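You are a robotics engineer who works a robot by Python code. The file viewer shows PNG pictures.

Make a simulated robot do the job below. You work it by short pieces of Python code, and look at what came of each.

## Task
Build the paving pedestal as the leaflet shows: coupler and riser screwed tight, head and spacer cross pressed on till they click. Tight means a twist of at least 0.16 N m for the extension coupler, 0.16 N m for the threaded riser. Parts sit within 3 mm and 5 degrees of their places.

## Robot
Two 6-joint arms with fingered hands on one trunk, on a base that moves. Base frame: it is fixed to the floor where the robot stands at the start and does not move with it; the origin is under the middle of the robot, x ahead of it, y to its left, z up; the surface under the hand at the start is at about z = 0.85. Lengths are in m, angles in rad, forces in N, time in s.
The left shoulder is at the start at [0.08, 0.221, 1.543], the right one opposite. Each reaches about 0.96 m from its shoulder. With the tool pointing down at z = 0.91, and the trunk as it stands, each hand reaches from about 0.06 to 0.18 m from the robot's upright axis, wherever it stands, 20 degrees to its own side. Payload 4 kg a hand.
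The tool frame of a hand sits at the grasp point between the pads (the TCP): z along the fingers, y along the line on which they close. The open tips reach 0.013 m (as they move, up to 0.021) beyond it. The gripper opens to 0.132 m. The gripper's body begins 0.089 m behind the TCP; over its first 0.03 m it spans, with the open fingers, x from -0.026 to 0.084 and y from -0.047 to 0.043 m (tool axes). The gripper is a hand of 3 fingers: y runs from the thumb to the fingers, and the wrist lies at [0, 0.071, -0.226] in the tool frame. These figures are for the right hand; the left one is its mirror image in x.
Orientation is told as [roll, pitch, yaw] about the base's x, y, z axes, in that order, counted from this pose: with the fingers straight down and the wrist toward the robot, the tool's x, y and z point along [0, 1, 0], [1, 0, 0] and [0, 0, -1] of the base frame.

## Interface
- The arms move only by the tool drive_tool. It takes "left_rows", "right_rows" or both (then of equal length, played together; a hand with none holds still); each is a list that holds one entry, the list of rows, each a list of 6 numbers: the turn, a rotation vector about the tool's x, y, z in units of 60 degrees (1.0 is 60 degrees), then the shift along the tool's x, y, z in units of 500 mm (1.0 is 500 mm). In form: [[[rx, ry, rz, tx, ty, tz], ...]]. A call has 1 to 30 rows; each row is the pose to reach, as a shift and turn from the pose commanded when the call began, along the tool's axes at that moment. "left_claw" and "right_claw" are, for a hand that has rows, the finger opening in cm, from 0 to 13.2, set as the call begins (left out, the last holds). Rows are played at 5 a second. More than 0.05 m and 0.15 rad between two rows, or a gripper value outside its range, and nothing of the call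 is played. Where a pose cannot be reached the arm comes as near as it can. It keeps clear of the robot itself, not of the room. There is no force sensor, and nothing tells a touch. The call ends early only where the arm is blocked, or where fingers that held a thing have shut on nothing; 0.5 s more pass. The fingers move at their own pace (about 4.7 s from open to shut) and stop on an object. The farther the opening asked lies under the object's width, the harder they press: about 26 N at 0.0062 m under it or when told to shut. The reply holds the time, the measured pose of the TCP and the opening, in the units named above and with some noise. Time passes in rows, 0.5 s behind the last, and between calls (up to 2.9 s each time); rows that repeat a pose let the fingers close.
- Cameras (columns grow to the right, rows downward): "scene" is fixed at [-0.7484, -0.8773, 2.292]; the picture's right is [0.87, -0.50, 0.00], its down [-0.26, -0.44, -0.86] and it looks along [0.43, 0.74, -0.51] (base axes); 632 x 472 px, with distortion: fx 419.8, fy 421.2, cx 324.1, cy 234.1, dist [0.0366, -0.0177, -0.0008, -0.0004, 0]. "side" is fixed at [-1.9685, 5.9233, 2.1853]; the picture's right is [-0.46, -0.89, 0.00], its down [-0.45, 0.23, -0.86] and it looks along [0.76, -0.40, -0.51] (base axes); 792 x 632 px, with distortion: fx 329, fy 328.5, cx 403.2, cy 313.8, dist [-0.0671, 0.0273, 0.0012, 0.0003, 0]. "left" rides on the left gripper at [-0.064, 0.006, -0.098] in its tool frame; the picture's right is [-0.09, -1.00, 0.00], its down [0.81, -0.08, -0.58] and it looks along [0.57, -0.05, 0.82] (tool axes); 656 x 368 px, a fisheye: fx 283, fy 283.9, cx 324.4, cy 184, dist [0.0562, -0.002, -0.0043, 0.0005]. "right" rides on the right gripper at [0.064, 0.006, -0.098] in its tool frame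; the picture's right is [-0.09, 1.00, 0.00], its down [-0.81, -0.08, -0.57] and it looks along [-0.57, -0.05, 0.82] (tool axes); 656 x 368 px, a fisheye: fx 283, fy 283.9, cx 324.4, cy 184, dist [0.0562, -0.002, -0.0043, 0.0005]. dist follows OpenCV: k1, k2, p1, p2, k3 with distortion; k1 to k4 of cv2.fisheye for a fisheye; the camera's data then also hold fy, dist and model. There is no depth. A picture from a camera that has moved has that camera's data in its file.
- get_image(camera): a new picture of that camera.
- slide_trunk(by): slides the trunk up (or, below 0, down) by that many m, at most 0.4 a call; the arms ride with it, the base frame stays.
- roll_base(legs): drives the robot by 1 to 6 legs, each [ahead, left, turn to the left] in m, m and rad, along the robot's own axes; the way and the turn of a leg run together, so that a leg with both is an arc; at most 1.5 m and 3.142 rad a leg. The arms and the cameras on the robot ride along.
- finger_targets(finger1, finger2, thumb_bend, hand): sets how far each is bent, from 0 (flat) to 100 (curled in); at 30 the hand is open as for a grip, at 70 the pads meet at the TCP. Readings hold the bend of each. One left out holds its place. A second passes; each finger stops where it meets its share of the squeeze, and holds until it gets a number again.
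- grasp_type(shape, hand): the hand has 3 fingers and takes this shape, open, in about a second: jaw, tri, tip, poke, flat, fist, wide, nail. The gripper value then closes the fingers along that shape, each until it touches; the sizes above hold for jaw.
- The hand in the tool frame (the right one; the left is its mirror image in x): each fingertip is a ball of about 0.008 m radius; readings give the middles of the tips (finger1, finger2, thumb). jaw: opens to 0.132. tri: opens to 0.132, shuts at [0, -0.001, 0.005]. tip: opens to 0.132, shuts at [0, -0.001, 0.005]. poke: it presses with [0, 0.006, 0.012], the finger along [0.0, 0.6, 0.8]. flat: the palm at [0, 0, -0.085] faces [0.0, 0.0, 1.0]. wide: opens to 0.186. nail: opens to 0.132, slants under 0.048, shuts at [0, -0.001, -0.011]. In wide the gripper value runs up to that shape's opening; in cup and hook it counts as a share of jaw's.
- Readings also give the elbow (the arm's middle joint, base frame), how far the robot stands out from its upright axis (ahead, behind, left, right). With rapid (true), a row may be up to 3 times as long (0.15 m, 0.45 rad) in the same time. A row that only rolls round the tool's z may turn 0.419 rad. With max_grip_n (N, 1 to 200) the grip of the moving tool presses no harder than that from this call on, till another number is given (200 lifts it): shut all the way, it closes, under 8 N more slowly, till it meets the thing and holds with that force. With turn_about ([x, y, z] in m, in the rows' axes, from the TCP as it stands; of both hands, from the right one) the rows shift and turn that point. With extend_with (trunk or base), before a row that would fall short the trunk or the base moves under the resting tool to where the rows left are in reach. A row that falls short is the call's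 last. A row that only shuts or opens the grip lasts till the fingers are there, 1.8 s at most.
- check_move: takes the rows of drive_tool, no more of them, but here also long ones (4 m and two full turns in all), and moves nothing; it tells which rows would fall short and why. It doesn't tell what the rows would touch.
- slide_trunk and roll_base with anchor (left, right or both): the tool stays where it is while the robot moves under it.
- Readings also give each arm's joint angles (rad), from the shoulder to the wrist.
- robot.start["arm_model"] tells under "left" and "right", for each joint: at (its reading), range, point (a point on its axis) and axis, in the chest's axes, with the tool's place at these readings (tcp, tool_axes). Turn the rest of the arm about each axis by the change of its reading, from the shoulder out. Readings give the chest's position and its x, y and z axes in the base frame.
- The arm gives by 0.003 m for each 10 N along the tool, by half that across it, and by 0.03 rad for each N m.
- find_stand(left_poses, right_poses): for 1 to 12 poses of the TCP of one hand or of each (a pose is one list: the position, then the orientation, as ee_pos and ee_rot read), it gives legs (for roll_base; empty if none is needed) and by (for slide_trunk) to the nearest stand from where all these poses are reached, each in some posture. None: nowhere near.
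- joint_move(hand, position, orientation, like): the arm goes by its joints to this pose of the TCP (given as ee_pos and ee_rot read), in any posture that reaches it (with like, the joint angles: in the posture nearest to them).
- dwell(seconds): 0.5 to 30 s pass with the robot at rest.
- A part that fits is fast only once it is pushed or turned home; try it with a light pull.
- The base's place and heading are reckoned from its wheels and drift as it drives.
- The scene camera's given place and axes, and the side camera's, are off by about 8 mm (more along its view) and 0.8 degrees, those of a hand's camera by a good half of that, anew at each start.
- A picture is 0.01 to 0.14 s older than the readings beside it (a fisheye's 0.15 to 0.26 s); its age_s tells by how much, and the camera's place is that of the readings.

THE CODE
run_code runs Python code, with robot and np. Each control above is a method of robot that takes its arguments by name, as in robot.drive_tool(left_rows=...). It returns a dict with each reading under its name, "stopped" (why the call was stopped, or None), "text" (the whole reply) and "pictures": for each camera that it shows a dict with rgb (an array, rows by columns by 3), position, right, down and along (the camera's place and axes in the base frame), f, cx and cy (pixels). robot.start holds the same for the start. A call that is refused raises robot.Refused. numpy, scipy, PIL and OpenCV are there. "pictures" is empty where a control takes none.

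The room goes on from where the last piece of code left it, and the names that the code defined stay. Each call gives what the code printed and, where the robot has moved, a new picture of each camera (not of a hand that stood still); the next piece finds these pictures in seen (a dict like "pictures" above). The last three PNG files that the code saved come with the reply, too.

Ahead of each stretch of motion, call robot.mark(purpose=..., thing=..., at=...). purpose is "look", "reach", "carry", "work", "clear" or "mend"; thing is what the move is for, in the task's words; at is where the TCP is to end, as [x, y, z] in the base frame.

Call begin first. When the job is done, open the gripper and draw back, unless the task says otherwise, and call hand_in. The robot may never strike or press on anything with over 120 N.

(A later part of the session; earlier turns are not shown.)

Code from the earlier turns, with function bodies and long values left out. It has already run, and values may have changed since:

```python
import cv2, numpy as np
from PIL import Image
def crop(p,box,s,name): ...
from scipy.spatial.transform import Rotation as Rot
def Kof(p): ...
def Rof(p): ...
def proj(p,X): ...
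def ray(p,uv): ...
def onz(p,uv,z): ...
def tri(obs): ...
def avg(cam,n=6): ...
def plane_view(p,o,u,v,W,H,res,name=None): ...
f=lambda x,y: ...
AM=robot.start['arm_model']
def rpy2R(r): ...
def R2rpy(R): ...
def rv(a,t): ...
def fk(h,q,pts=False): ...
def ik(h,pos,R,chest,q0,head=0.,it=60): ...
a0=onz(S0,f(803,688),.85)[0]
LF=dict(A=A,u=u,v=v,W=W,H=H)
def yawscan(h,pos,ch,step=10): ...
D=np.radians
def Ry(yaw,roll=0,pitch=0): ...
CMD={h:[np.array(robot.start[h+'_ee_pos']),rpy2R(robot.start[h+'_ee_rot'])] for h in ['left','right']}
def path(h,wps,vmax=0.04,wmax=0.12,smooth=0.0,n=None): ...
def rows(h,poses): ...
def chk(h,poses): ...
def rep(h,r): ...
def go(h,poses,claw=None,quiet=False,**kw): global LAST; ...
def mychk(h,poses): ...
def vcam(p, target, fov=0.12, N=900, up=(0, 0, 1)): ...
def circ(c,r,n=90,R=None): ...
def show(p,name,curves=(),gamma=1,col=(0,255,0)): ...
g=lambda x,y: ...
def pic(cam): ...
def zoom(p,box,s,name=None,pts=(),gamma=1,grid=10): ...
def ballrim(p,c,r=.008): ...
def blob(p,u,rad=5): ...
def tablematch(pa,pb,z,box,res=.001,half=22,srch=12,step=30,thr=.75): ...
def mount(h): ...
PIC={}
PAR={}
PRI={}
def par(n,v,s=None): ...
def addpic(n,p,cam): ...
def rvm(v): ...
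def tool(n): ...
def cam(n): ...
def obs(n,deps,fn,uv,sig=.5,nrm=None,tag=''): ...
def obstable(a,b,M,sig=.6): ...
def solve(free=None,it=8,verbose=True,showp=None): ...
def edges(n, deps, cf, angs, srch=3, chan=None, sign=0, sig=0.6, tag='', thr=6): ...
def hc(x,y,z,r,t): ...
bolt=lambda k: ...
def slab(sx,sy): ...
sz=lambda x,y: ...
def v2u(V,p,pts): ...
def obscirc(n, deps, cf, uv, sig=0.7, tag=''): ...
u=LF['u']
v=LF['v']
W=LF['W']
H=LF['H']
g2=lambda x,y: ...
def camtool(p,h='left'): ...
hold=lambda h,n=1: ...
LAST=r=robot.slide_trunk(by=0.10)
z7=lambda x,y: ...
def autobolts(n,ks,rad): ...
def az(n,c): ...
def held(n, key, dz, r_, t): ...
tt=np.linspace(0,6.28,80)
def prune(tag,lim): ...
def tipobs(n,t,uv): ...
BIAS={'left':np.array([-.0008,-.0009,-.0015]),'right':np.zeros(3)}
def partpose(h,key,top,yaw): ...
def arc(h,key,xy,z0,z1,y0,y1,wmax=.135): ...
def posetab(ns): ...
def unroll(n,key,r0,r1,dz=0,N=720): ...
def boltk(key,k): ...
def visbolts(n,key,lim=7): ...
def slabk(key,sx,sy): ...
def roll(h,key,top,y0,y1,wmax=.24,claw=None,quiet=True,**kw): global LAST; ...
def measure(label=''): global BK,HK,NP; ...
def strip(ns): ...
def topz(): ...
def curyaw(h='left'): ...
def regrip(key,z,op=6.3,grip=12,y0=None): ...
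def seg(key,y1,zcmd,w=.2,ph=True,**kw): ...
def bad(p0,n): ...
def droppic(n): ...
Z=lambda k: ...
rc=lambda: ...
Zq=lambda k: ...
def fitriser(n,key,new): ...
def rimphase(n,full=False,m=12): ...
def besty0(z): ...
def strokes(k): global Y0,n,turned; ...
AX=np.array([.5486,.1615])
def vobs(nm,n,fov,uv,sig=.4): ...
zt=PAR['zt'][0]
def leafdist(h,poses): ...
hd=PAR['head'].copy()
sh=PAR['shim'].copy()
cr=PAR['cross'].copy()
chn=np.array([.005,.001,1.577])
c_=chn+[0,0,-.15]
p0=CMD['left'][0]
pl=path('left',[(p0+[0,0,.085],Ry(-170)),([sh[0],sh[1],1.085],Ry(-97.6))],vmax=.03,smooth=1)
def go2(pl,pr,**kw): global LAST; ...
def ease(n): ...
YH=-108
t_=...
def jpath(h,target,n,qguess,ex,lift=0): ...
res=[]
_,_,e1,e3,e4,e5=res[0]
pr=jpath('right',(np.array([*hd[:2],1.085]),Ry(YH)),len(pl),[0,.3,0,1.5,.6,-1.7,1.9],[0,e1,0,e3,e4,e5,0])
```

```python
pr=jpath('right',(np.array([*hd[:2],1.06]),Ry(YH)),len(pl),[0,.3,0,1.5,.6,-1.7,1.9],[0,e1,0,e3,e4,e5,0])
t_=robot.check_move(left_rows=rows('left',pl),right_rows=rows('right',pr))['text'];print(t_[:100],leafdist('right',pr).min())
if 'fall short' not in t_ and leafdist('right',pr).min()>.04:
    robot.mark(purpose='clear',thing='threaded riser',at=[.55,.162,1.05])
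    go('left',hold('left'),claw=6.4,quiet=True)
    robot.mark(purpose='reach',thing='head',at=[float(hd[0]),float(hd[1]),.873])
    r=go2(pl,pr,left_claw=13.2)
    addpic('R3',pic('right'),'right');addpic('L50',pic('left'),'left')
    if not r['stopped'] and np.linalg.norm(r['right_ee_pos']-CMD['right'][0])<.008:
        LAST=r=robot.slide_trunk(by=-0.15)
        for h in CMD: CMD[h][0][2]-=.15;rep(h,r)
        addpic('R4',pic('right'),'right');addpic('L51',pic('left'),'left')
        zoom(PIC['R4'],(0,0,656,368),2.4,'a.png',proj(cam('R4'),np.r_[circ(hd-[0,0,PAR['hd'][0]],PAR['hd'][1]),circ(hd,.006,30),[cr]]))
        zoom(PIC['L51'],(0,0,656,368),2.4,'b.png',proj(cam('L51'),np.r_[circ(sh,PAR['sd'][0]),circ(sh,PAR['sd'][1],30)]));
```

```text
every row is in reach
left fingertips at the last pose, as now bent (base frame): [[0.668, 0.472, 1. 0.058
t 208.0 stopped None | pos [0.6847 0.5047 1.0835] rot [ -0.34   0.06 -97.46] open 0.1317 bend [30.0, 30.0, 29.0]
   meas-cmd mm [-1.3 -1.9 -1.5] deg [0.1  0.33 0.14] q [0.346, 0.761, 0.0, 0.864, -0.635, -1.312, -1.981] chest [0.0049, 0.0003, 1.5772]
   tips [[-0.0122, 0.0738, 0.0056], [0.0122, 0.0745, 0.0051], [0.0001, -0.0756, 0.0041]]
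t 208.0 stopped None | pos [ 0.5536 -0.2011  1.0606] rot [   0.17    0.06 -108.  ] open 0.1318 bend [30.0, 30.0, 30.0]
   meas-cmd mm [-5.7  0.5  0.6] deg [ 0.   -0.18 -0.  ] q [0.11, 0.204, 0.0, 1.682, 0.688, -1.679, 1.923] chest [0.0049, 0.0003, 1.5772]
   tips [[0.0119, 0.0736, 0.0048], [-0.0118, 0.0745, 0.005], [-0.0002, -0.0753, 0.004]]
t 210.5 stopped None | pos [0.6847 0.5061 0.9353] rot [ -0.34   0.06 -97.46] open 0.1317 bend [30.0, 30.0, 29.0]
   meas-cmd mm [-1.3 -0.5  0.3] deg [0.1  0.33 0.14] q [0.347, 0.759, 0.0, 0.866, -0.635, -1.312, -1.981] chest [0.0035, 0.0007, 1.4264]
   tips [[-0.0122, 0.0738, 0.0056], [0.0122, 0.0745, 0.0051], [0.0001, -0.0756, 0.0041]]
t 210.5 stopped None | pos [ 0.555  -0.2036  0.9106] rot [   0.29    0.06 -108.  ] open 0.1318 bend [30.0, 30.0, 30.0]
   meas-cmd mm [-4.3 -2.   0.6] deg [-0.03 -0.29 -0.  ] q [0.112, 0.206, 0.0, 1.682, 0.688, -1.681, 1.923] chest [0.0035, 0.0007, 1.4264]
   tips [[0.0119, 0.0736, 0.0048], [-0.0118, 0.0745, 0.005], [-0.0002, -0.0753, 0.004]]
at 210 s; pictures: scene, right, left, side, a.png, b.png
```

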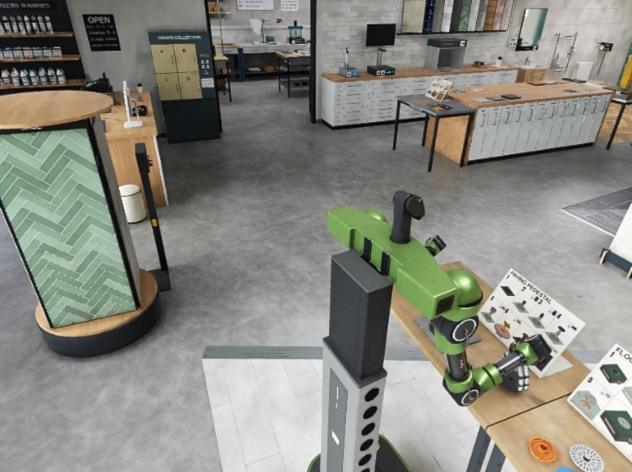

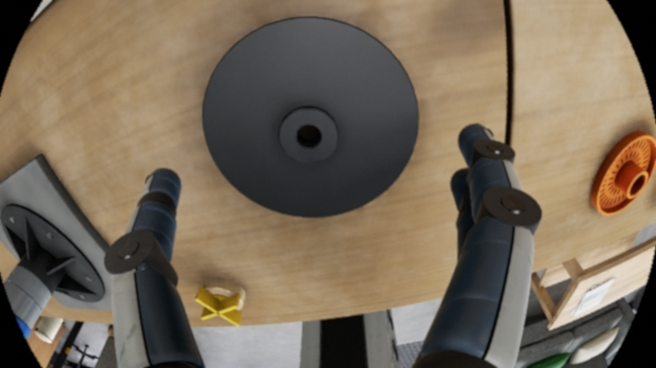

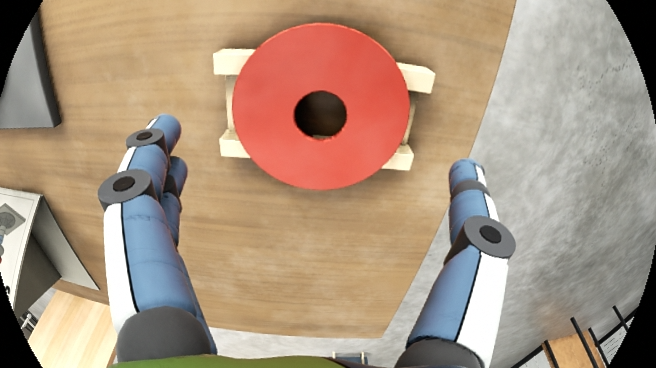

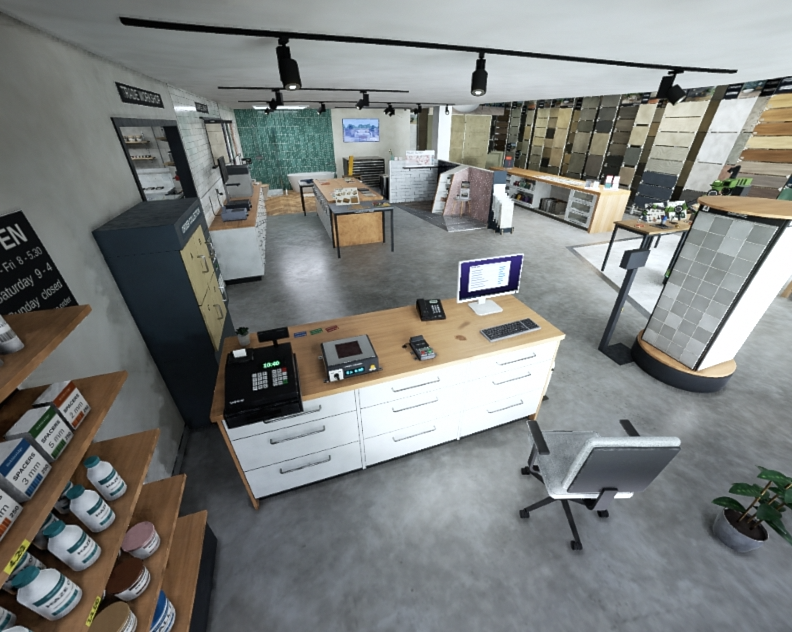

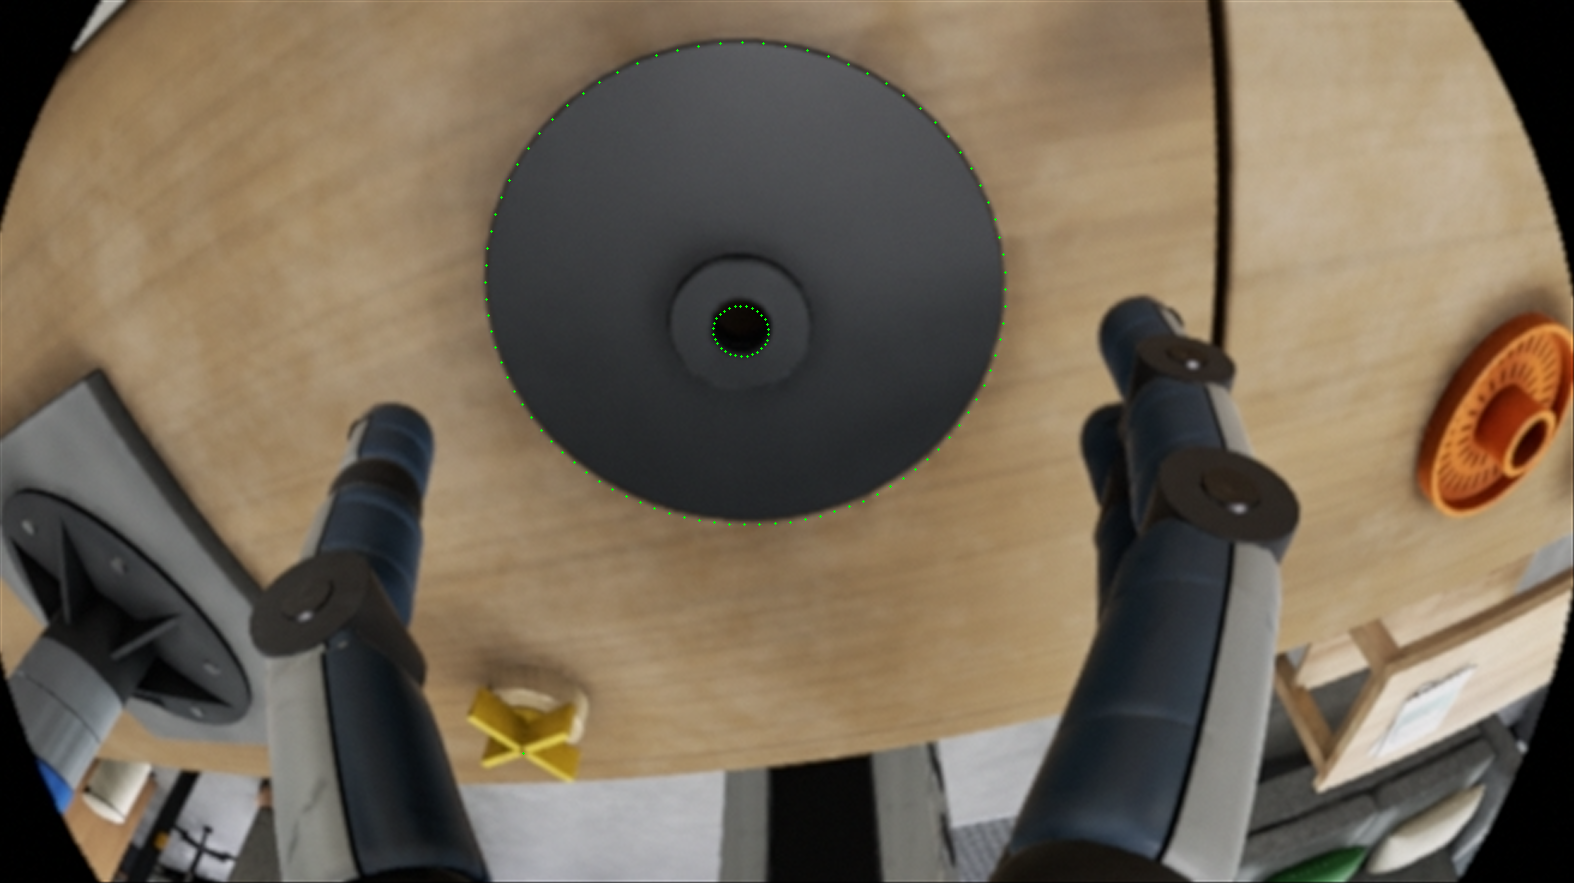

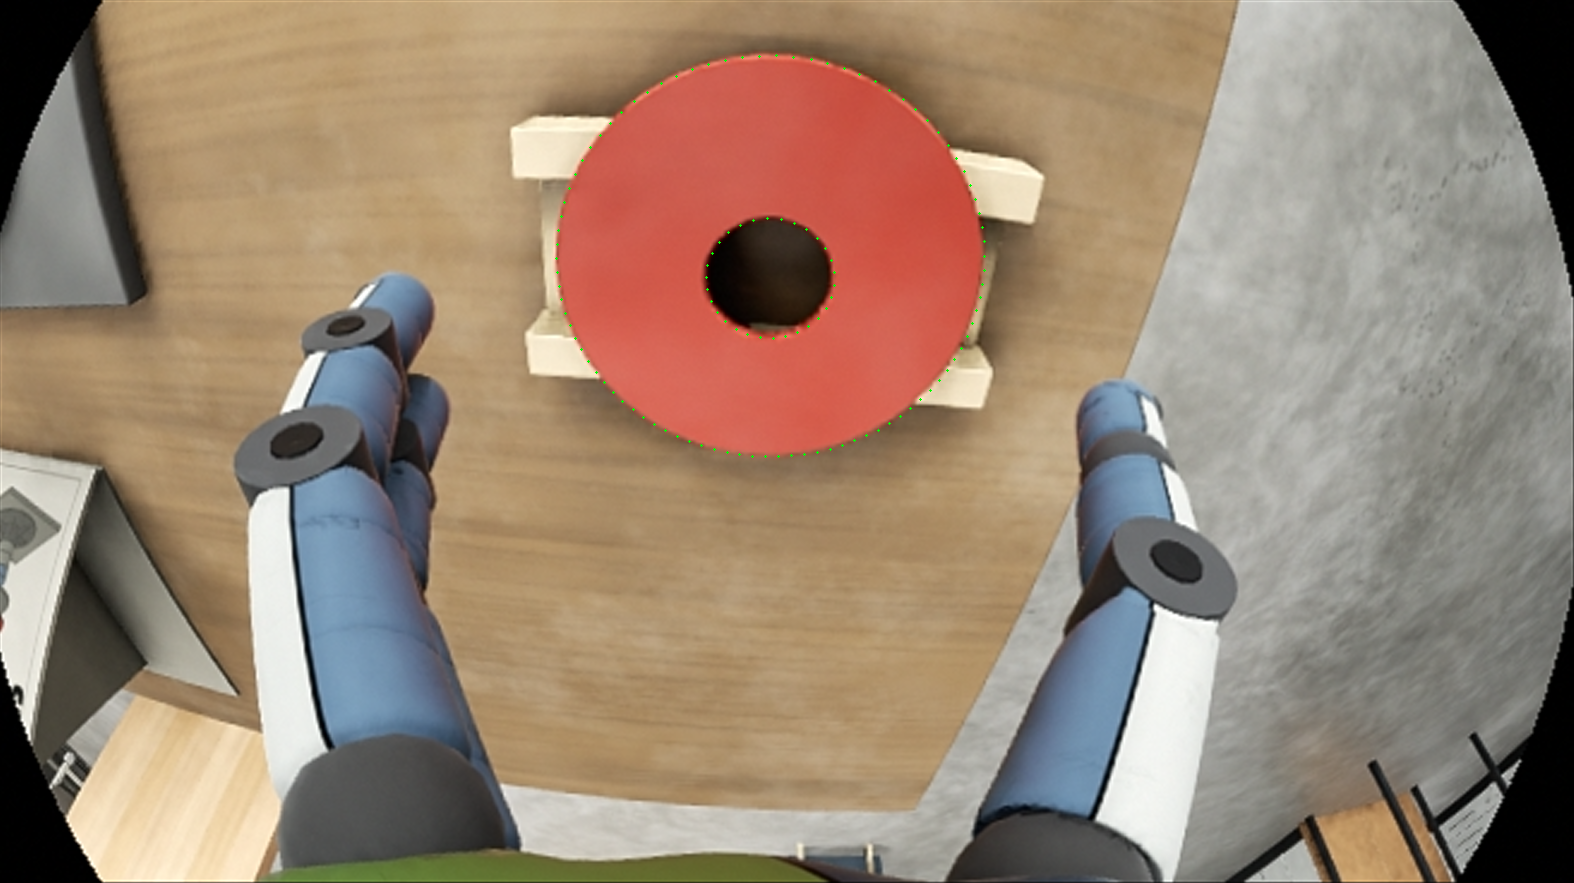

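```python
tipobs('R4',[.012,.0741,.005],g2(1139,335));tipobs('R4',[-.012,.0743,.005],g2(1115,441))
tipobs('L51',[-.012,.0741,.005],g2(396,311));tipobs('L51',[.012,.0743,.005],g2(416,409))
for a_,b_ in [('R0','R3'),('R1','R4'),('R3','R4'),('L45','R3'),('L35','R3')]:
    M=tablematch(cam(a_),cam(b_),zt,(.3,.78,-.35,.08),thr=.75,step=30,half=16,srch=8);print(a_,b_,len(M));obstable(a_,b_,M,.8)
for a_,b_ in [('L1','L50'),('L1','L51'),('L50','L51')]:
    M=tablematch(cam(a_),cam(b_),zt,(.5,1,.2,.66),thr=.8,step=45,half=16,srch=8);print(a_,b_,len(M));obstable(a_,b_,M,.8)
obs('R4',['cross'],lambda:PAR['cross'],g2(523,751),.5)
par('hb',[.0065,.0155],[.001,.002])
for k in range(2):
    for n in ['R3','R4']:
        a_=az(n,PAR['head'])
        edges(n,['head','hd'],lambda t:hc(*PAR['head'][:2],PAR['head'][2]-PAR['hd'][0],PAR['hd'][1],t),a_+np.r_[30:331:10],4,[.33]*3,1,tag='hrim')
        edges(n,['head','hb'],lambda t:hc(*PAR['head'],PAR['hb'][0],t),a_+np.r_[0:360:30],3,[.33]*3,1,tag='hhole',thr=3)
    for n in ['L50','L51']:
        a_=az(n,PAR['shim'])
        edges(n,['shim','sd'],lambda t:hc(*PAR['shim'],PAR['sd'][0],t),a_+np.r_[40:321:10],3,[-1,1,0],1,tag='srim')
        edges(n,['shim','sd'],lambda t:hc(*PAR['shim'],PAR['sd'][1],t),a_+np.r_[-70:71:20],3,[1,0,0],1,tag='shole')
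    solve(showp=['m_left','m_right','zt','base','head','hd','hb','shim','sd','cross'],verbose=k==1,it=3)
posetab(['R3','R4','L50','L51'])
zoom(PIC['R3'],(0,0,656,368),2.4,'a.png');
Image.fromarray(np.hstack([show(vcam(cam(n),[*AX,.95],.2,750),None,gamma=.8) for n in ['R3','L50']])).save('b.png')
S5=pic('scene');plane_view(S5,a0+u*(W+.01)+v*(H+.01),-u,-v,W+.02,H+.02,0.0004,'c.png');
```

```text
R0 R3 36
R1 R4 26
R3 R4 42
L45 R3 25
L35 R3 20
L1 L50 35
L1 L51 28
L50 L51 30
m_left [-0.0034 -0.0031 -0.0091 -0.0002  0.006   0.0015] +- [0.3 0.3 0.6 0.6 0.6 1. ]
m_right [ 0.0034  0.0054 -0.0026  0.0014  0.0056 -0.0082] +- [0.4 0.5 0.6 1.3 1.2 1.4]
zt [0.8505] +- [0.6]
base [0.5483 0.162 ] +- [0.2 0.3]
head [ 0.5596 -0.2018  0.8776] +- [0.4 0.4 0.6]
cross [ 0.4297 -0.0436  0.8792] +- [0.5 0.4 0.7]
shim [0.6855 0.5064 0.8721] +- [0.4 0.4 0.6]
hd [0.0048 0.0598 0.0034] +- [0.3 0.1 0.6]
sd [0.058  0.0172 0.0031] +- [0.1 0.1 0.4]
hb [0.0065 0.0155] +- [0.1 2. ]
rms [('slab', 'L1', 2.0), ('slab', 'L2', 1.4), ('bolt', 'L3', 1.6), ('cout', 'L3', 1.6), ('vee', '', 2.3), ('sin', 'L3', 1.4), ('rcol', 'L7', 1.4), ('rcol', 'L33', 1.8), ('rcol', 'L35', 1.7), ('rcol', 'L45', 1.4), ('rcolb', 'L45', 1.9), ('rcol', 'L48', 1.7), ('rcolb', 'L48', 1.4), ('hrim', 'L1', 1.6), ('srim', 'L1', 2.0), ('srim', 'L2', 1.5)]
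R3 cam [-5.8 -1.   0.7] [-0.02 -0.35  0.05] read [-5.7  0.5  0.6] [ 0.   -0.18 -0.  ] BA [-5.1 -0.5  0.4] [-0.03 -0.33 -0.01]
R4 cam [-5.9 -0.8  0.5] [-0.02 -0.33  0.05] read [-4.3 -2.   0.6] [-0.03 -0.29 -0.  ] BA [-5.5 -1.3  1. ] [-0.   -0.37 -0.04]
L50 cam [ 0.2 -1.3 -0.1] [0.25 0.23 0.04] read [-1.3 -1.9 -1.5] [0.1  0.33 0.14] BA [-0.5 -0.5 -0.2] [0.24 0.28 0.04]
L51 cam [-1.4 -1.2 -1.2] [0.17 0.22 0.1 ] read [-1.3 -0.5  0.3] [0.1  0.33 0.14] BA [-1.3 -0.9 -0.3] [0.22 0.29 0.03]
at 210 s; pictures: a.png, b.png, c.png
```

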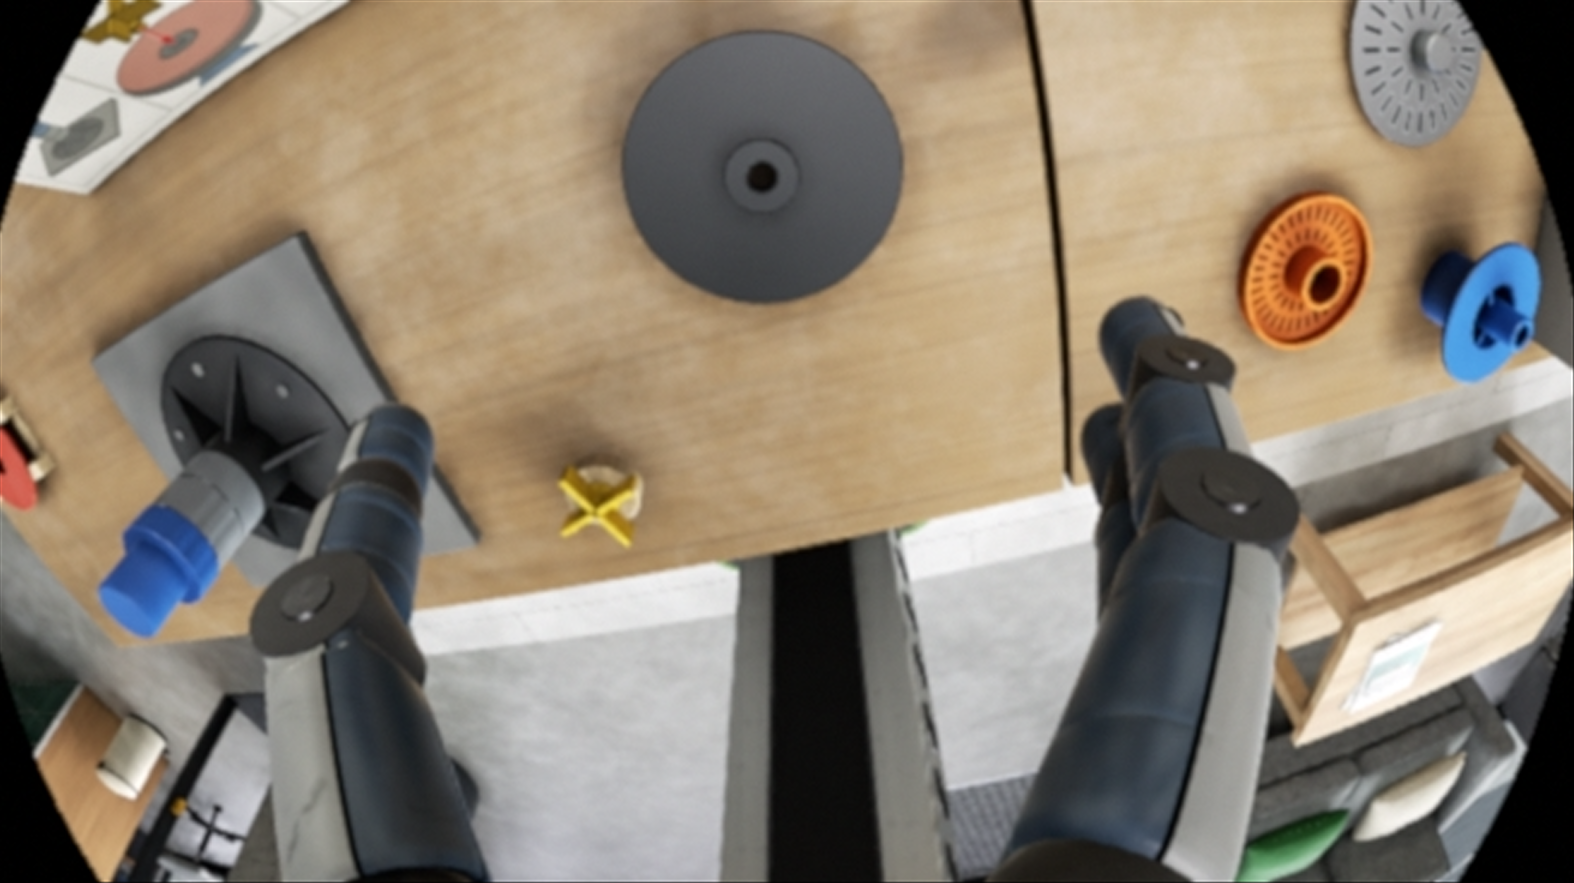

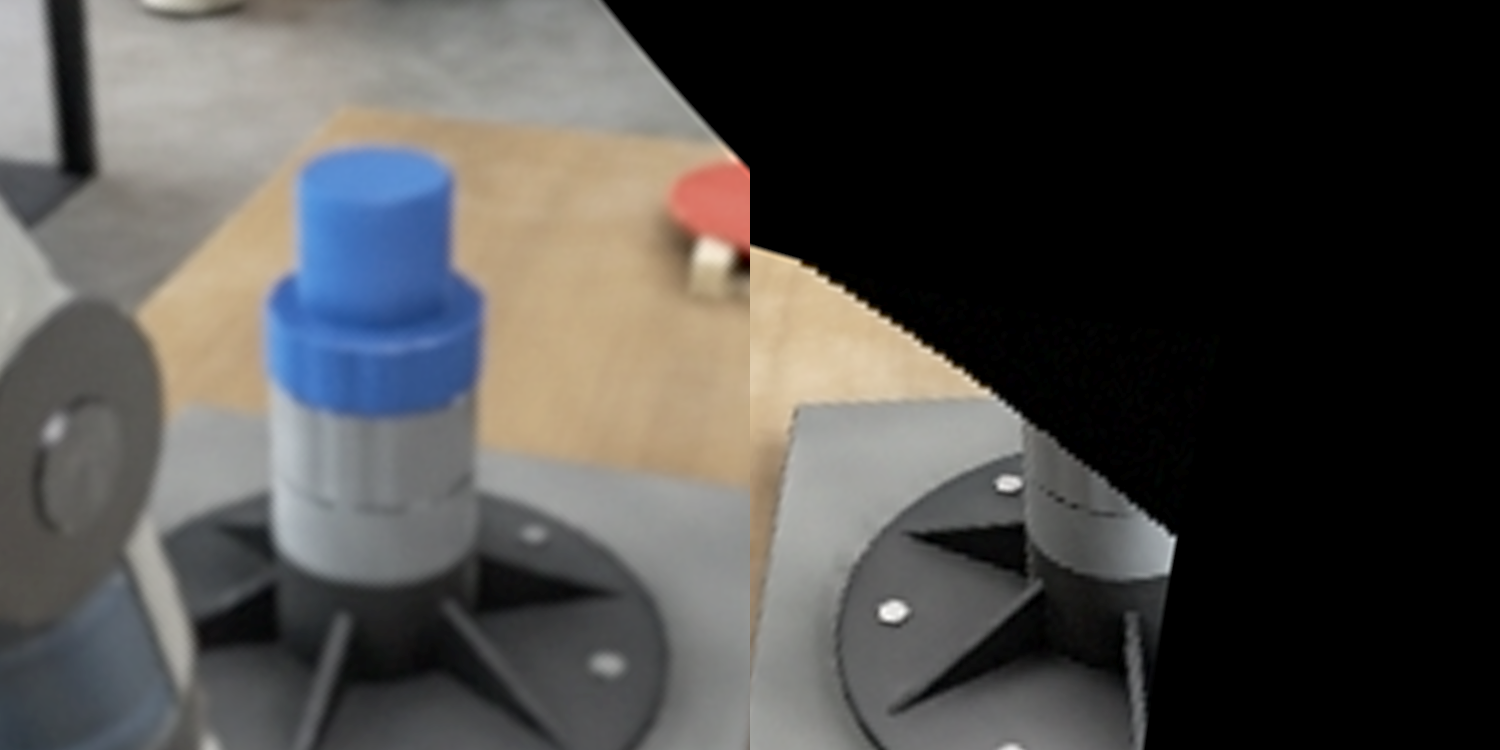

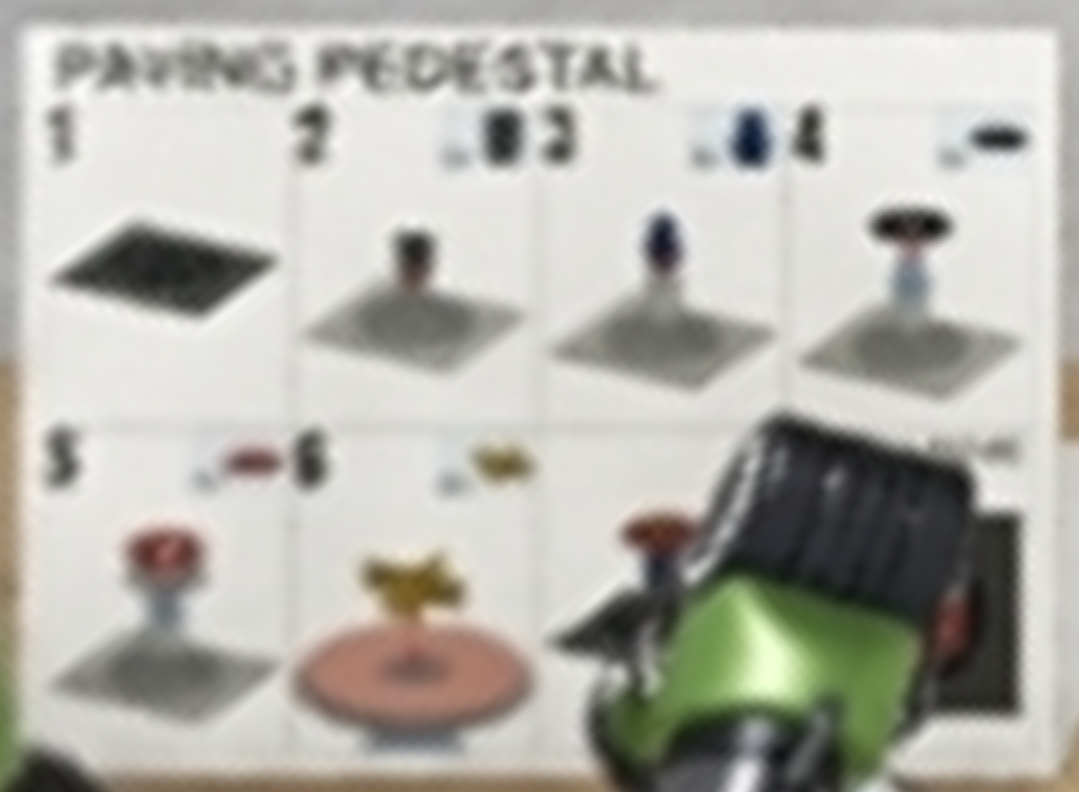

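```python
ZR=float(held('L48','hc48',0,0,np.zeros(1))[0][2]);print('riser top',held('L48','hc48',0,0,np.zeros(1)),held('L45','hc45',0,0,np.zeros(1)))
CMD['right']=[CMD['right'][0]+[-.0053,-.0009,.0007],rvm(D(np.array([0,-.33,0])))@CMD['right'][1]]
hd=PAR['head'].copy();sh=PAR['shim'].copy();cr=PAR['cross'].copy();zt=PAR['zt'][0];zh=hd[2]-PAR['hd'][0]
par('gh',[0,.0008,.002,0,0])   # centre of the head's top face in the hand
ps=path('right',[partpose('right','gh',[*hd[:2],zh+.018],YH),partpose('right','gh',[*hd[:2],zh],YH)],vmax=.011)
r=go('right',ps);addpic('R5',pic('right'),'right')
def fithead(n,key,new,srch=6,angs=np.r_[-60:61:8,120:241:8]):
    par(new,PAR[key].copy(),[.004,.004,.01,.05,.05]);key=new
    for k in range(3):
        s=srch if k==0 else 3
        edges(n,[key],lambda t:held(n,key,0,PAR['hd'][1],t),angs,s,[.33]*3,1,tag='hrim',sig=.5,thr=3)
        edges(n,[key],lambda t:held(n,key,-PAR['hd'][0],PAR['hb'][0],t),np.r_[0:360:20],s,[.33]*3,1,tag='hhole',sig=.6,thr=3)
        solve(free=[key,'p_'+n],verbose=False)
    pt,Rt=tool(n);ax=Rt@rvm(np.r_[PAR[key][3:5],0])@[0,0,-1]
    print(key,PAR[key],'top',held(n,key,0,0,np.zeros(1))[0],'axis',ax[:2],'tool-cmd',((pt-PIC[n]['cmd'][0])*1e3).round(1),np.degrees(Rot.from_matrix(Rt@PIC[n]['cmd'][1].T).as_rotvec()).round(2))
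    zoom(PIC[n],(0,0,656,368),2.4,'a.png',proj(cam(n),np.r_[held(n,key,0,PAR['hd'][1],tt),held(n,key,-PAR['hd'][0],PAR['hb'][0],tt[::3])]),gamma=.8)
    return held(n,key,0,0,np.zeros(1))[0]
x_=fithead('R5','gh','h5')
if np.linalg.norm(PAR['h5'][:3]-PAR['gh'][:3])<.002:
    r=go('right',hold('right'),claw=0,max_grip_n=24);addpic('R6',pic('right'),'right');fithead('R6','h5','h6')
```

```text
riser top [[0.549  0.1615 1.0068]] [[0.5489 0.161  1.0072]]
t 212.2 stopped None | pos [ 0.5599 -0.2026  0.8739] rot [  -0.4     0.   -108.12] open 0.1318 bend [30.0, 30.0, 30.0]
   meas-cmd mm [ 0.1 -1.5 -0.9] deg [ 0.12  0.38 -0.12] q [0.108, 0.213, 0.0, 1.562, 0.684, -1.6, 1.862] chest [0.0038, 0.0007, 1.4263]
   tips [[0.0119, 0.0736, 0.0048], [-0.0118, 0.0745, 0.005], [-0.0002, -0.0753, 0.004]]
h5 [ 0.0005  0.0006  0.0022 -0.0001 -0.0022] top [ 0.5598 -0.2031  0.8723] axis [ 0.0068 -0.0028] tool-cmd [-0.3 -1.3 -0.3] [ 0.13  0.27 -0.  ]
t 213.7 stopped None | pos [ 0.5599 -0.2026  0.8739] rot [  -0.4     0.   -108.12] open 0.1147 bend [35.0, 35.0, 36.0]
   meas-cmd mm [ 0.1 -1.5 -0.9] deg [ 0.12  0.38 -0.12] q [0.108, 0.213, 0.0, 1.562, 0.684, -1.6, 1.862] chest [0.0037, 0.0007, 1.4263]
   tips [[0.0119, 0.0654, 0.005], [-0.0117, 0.065, 0.0064], [-0.0001, -0.0639, 0.0047]]
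h6 [-0.0004  0.0017  0.0006  0.0013  0.0013] top [ 0.5586 -0.2038  0.8739] axis [ 0.0029 -0.0029] tool-cmd [-0.3 -1.3 -0.3] [0.12 0.26 0.  ]
at 214 s; pictures: scene, right, side, a.png
```

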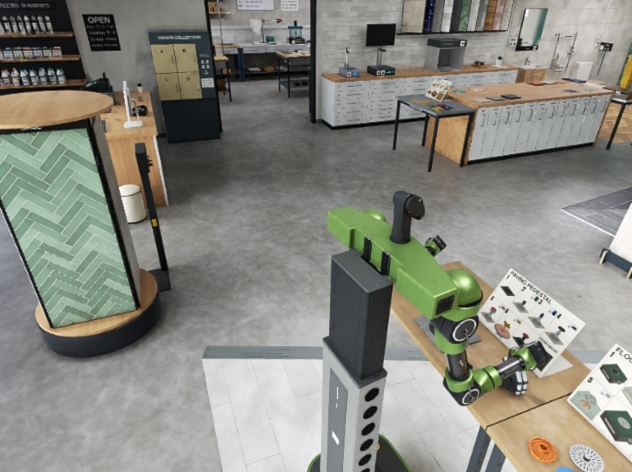

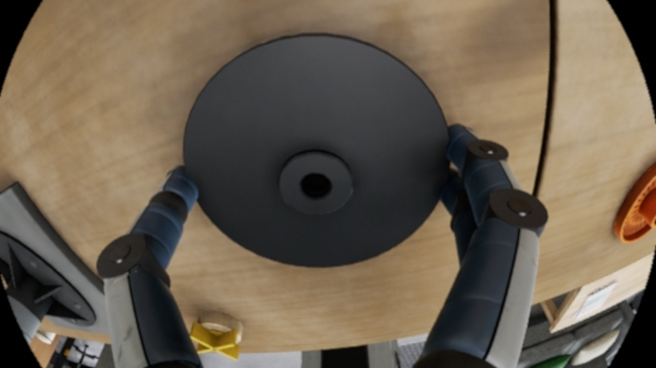

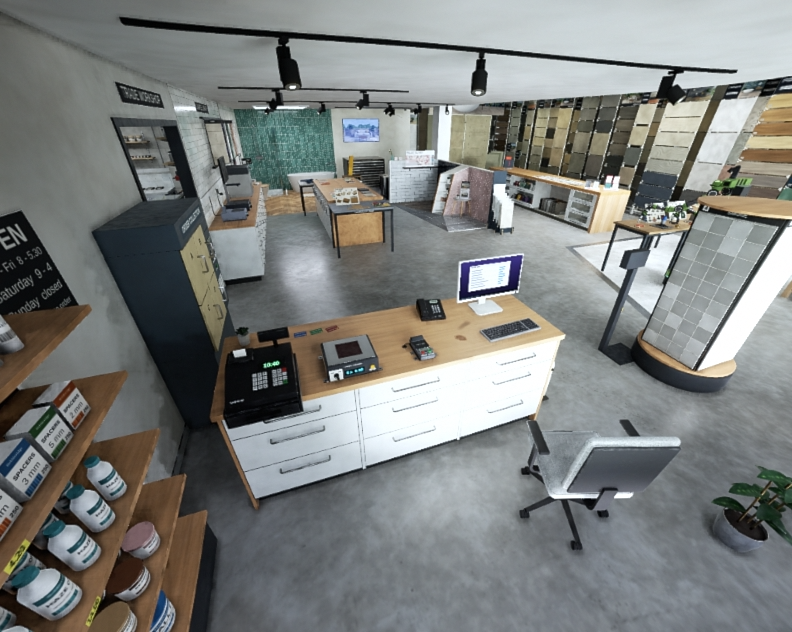

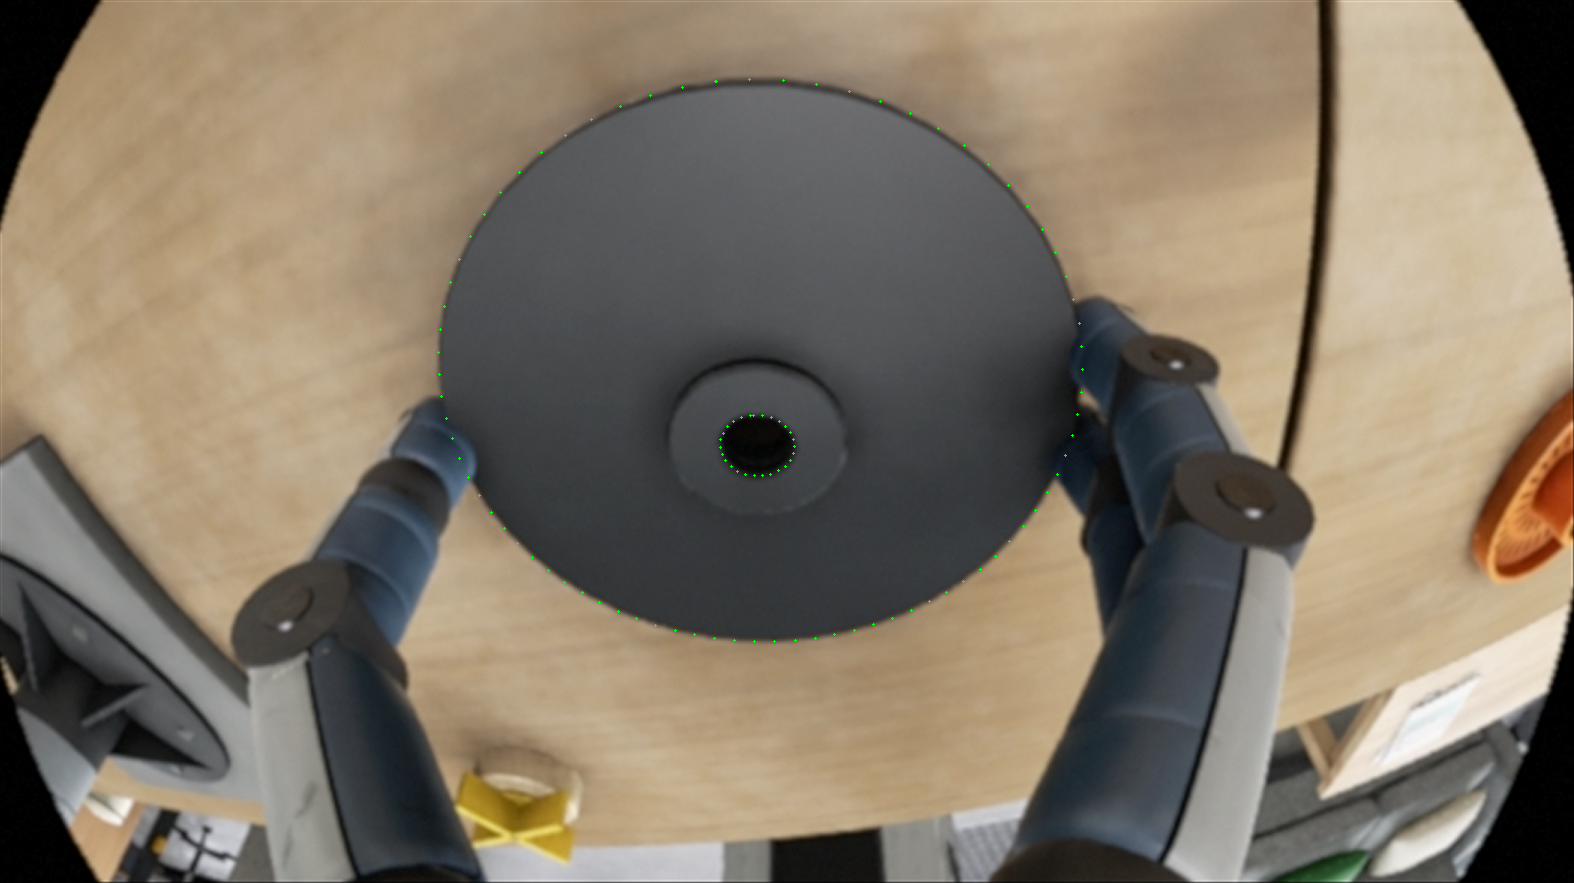

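```python
BIAS['right']=np.array([-.0002,-.0006,-.0003]);CMD['right'][1]=rvm(D(np.array([.05,.12,0])))@CMD['right'][1]
AX=np.array([.5485,.1618]);ZR=1.0068;HH=zh-zt
robot.mark(purpose='carry',thing='head',at=[float(AX[0]),float(AX[1]),1.02])
p0=CMD['right'][0]
ps=path('right',[(p0+[0,0,.04],Ry(YH)),([.551,.02,1.06],Ry(-104)),partpose('right','h6',[*AX,ZR+HH+.027],-100),partpose('right','h6',[*AX,ZR+HH+.011],-100)],vmax=.03,smooth=.8)
r=chk('right',ps);print(leafdist('right',ps).min())
if 'fall short' not in r['text']:
    r=go('right',ps);addpic('R7',pic('right'),'right')
    fithead('R7','h6','h7',angs=np.r_[-60:61:8,120:241:8])
    zoom(PIC['R7'],(0,0,656,368),2.4,'b.png',proj(cam('R7'),np.r_[bolt(np.arange(6)),[slab(a,b_) for a in(-1,1) for b_ in(-1,1)],[cr,sh],circ([*AX,ZR],.02,30)]),gamma=.8)
```

```text
21 rows: every row is in reach
right fingertips at the last pose, as now bent (base frame): [[0.55, 0.097, 1.034], [0.526, 0.102, 1.034], [0.56, 0.226, 1.035]]
0.093
t 218.8 stopped None | pos [0.5491 0.1643 1.0404] rot [  -0.17    0.06 -100.04] open 0.1147 bend [36.0, 35.0, 36.0]
   meas-cmd mm [-0.3  0.3 -0.5] deg [ 0.14  0.07 -0.04] q [-0.604, 0.571, 0.0, 1.518, 0.478, -1.555, 2.477] chest [0.0051, 0.0029, 1.4262]
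   tips [[0.0119, 0.0654, 0.005], [-0.0117, 0.065, 0.0064], [-0.0001, -0.0639, 0.0047]]
h7 [-0.0005  0.0017  0.0009  0.0029 -0.0003] top [0.5477 0.1625 1.0397] axis [ 0.0015 -0.0045] tool-cmd [-0.9  0.1 -0.2] [ 0.15  0.01 -0.07]
at 219 s; pictures: scene, right, side, a.png, b.png
```

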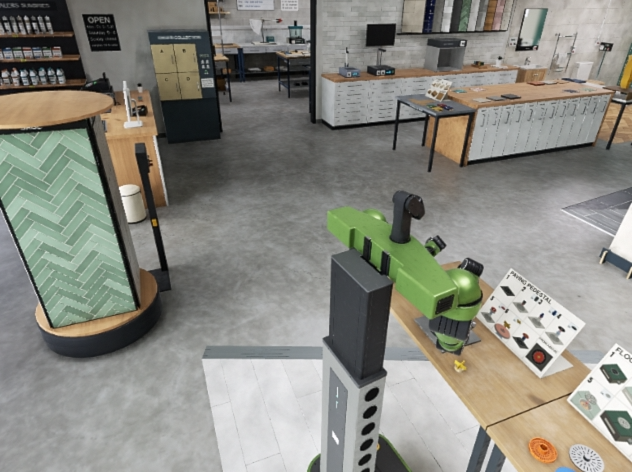

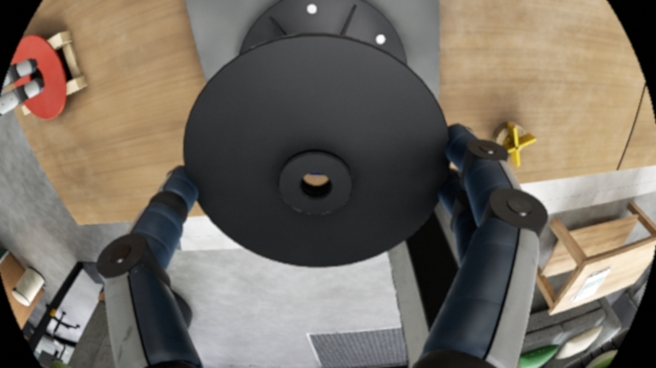

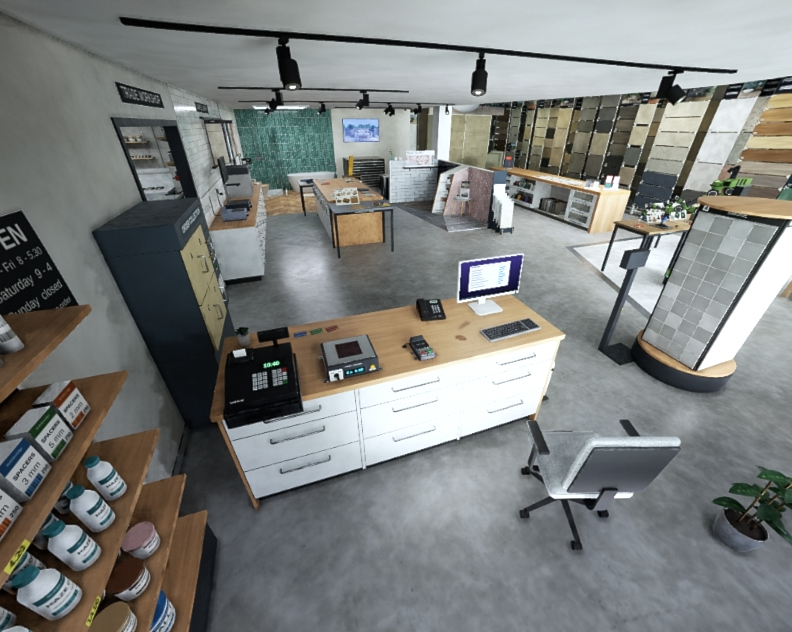

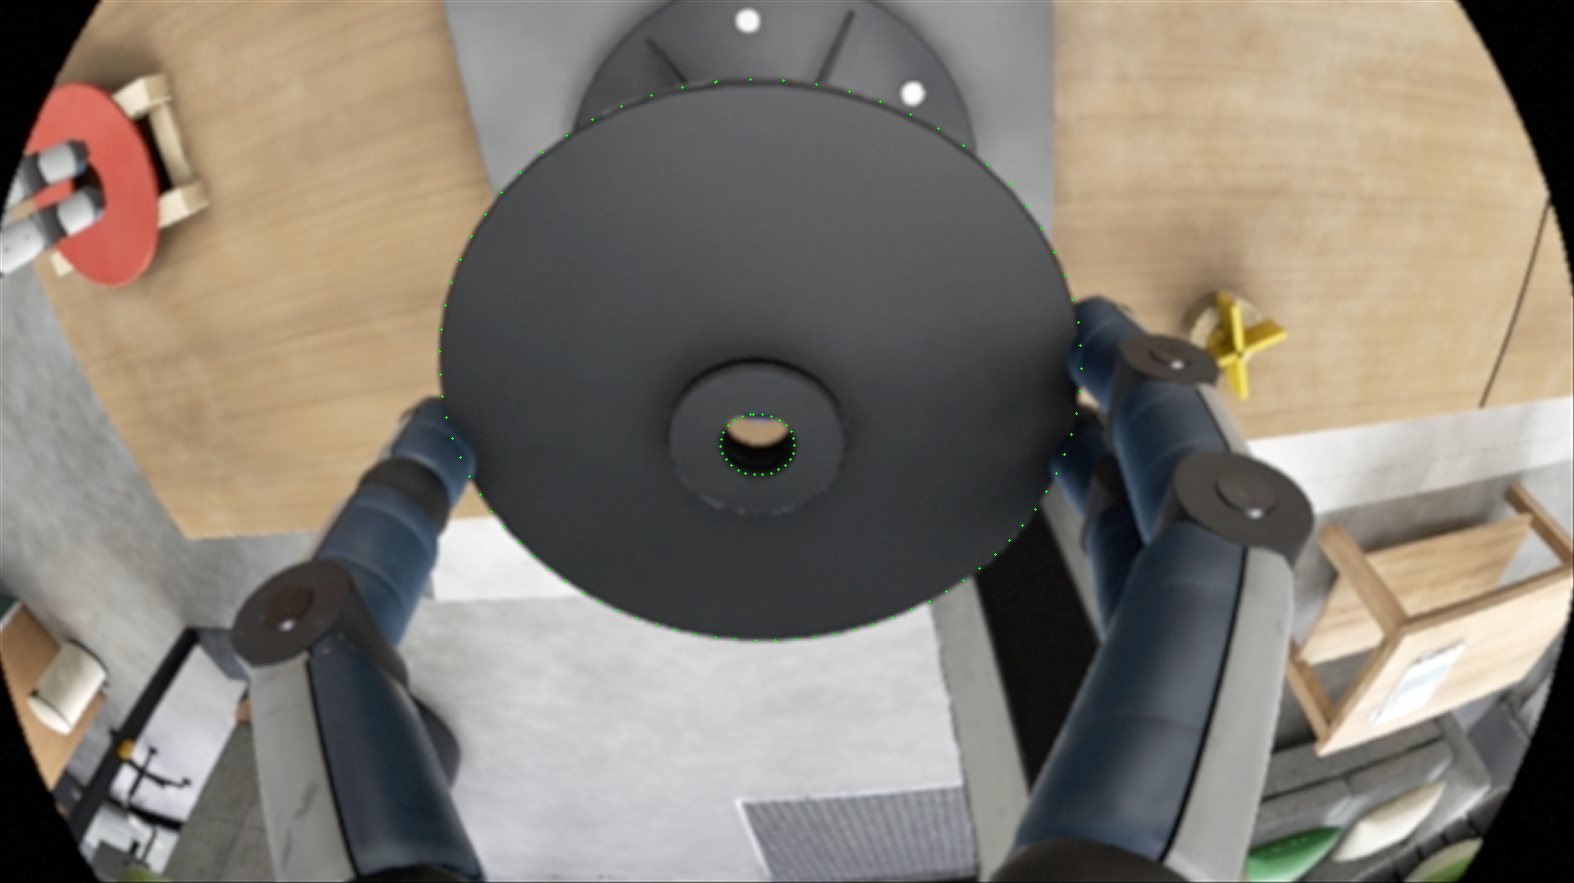

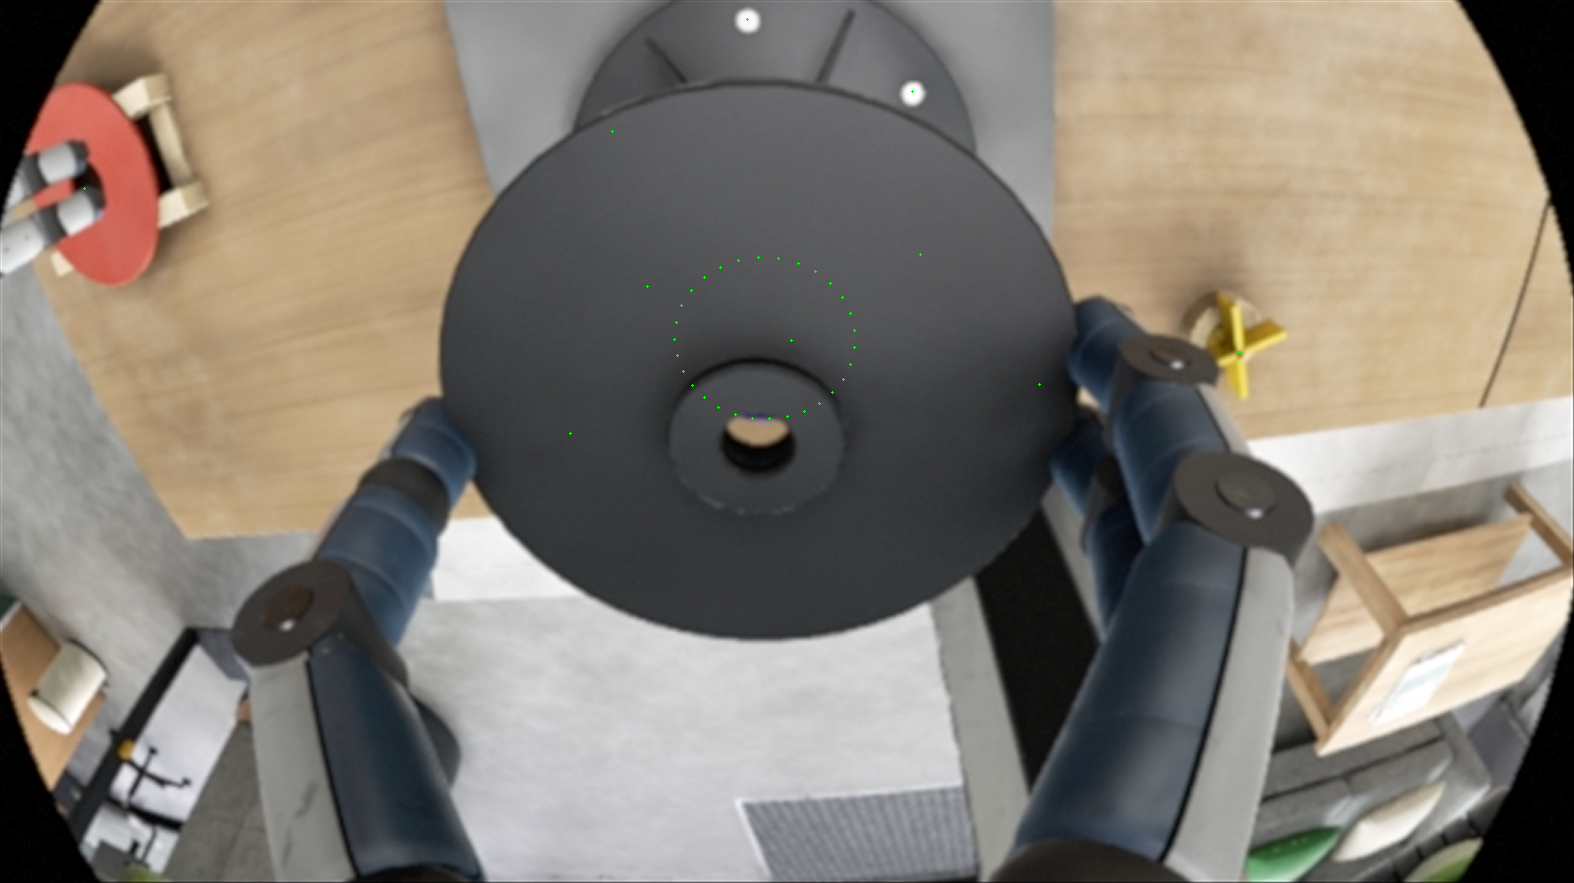

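```python
def localize(n,refs=('L35','L45','L1'),rad=8,ks=(0,5)):
    PRI['p_'+n]=(np.zeros(6),np.array([.0008]*3+[D(.15)]*2+[D(.3)]))
    par('b0',[*PAR['base'],PAR['bolt'][2]]);k_=visbolts(n,'b0');m=0
    for a_ in refs:
        M=tablematch(cam(a_),cam(n),zt,(.33,.9,-.3,.6),thr=.75,step=30,half=16,srch=8);obstable(a_,n,M,.8);m+=len(M)
    solve(free=['p_'+n],verbose=False);print(n,'bolts',k_,'tex',m)
localize('R7',('L35','L45','L1','R3'));x_=fithead('R7','h7','h7')
d_=AX-x_[:2];print(d_)
p0,R_=CMD['right']
ps=path('right',[(p0+[*d_,-.005],R_),(p0+[*d_,-.023],R_)],vmax=.005)
r=go('right',ps);addpic('R8',pic('right'),'right');localize('R8',('R7',));x_=fithead('R8','h7','h8');print('top face over post',x_[2]-ZR)
```

```text
R7 bolts [0, 5] tex 144
h7 [-0.0005  0.0017  0.001   0.0026 -0.0007] top [0.5486 0.1619 1.0388] axis [ 0.0037 -0.0073] tool-cmd [ 0.  -0.5 -1.1] [ 0.32  0.12 -0.11]
[-0.0001 -0.0001]
t 220.5 stopped None | pos [0.5487 0.1634 1.0199] rot [  -0.17    0.17 -100.04] open 0.1147 bend [36.0, 36.0, 36.0]
   meas-cmd mm [-0.6 -0.5  2. ] deg [ 0.26  0.05 -0.04] q [-0.602, 0.55, 0.0, 1.491, 0.48, -1.51, 2.452] chest [0.0032, 0.0023, 1.4259]
   tips [[0.0119, 0.0654, 0.005], [-0.0117, 0.065, 0.0064], [0.0007, -0.0645, 0.0056]]
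R8 bolts [0, 5] tex 94
h8 [-0.0005  0.0012  0.0004  0.0026  0.0134] top [0.5482 0.1616 1.0206] axis [-0.0118 -0.0062] tool-cmd [-0.4 -1.1  3.1] [ 0.4   0.02 -0.11]
top face over post 0.01376124822586422
at 221 s; pictures: scene, right, side, a.png
```

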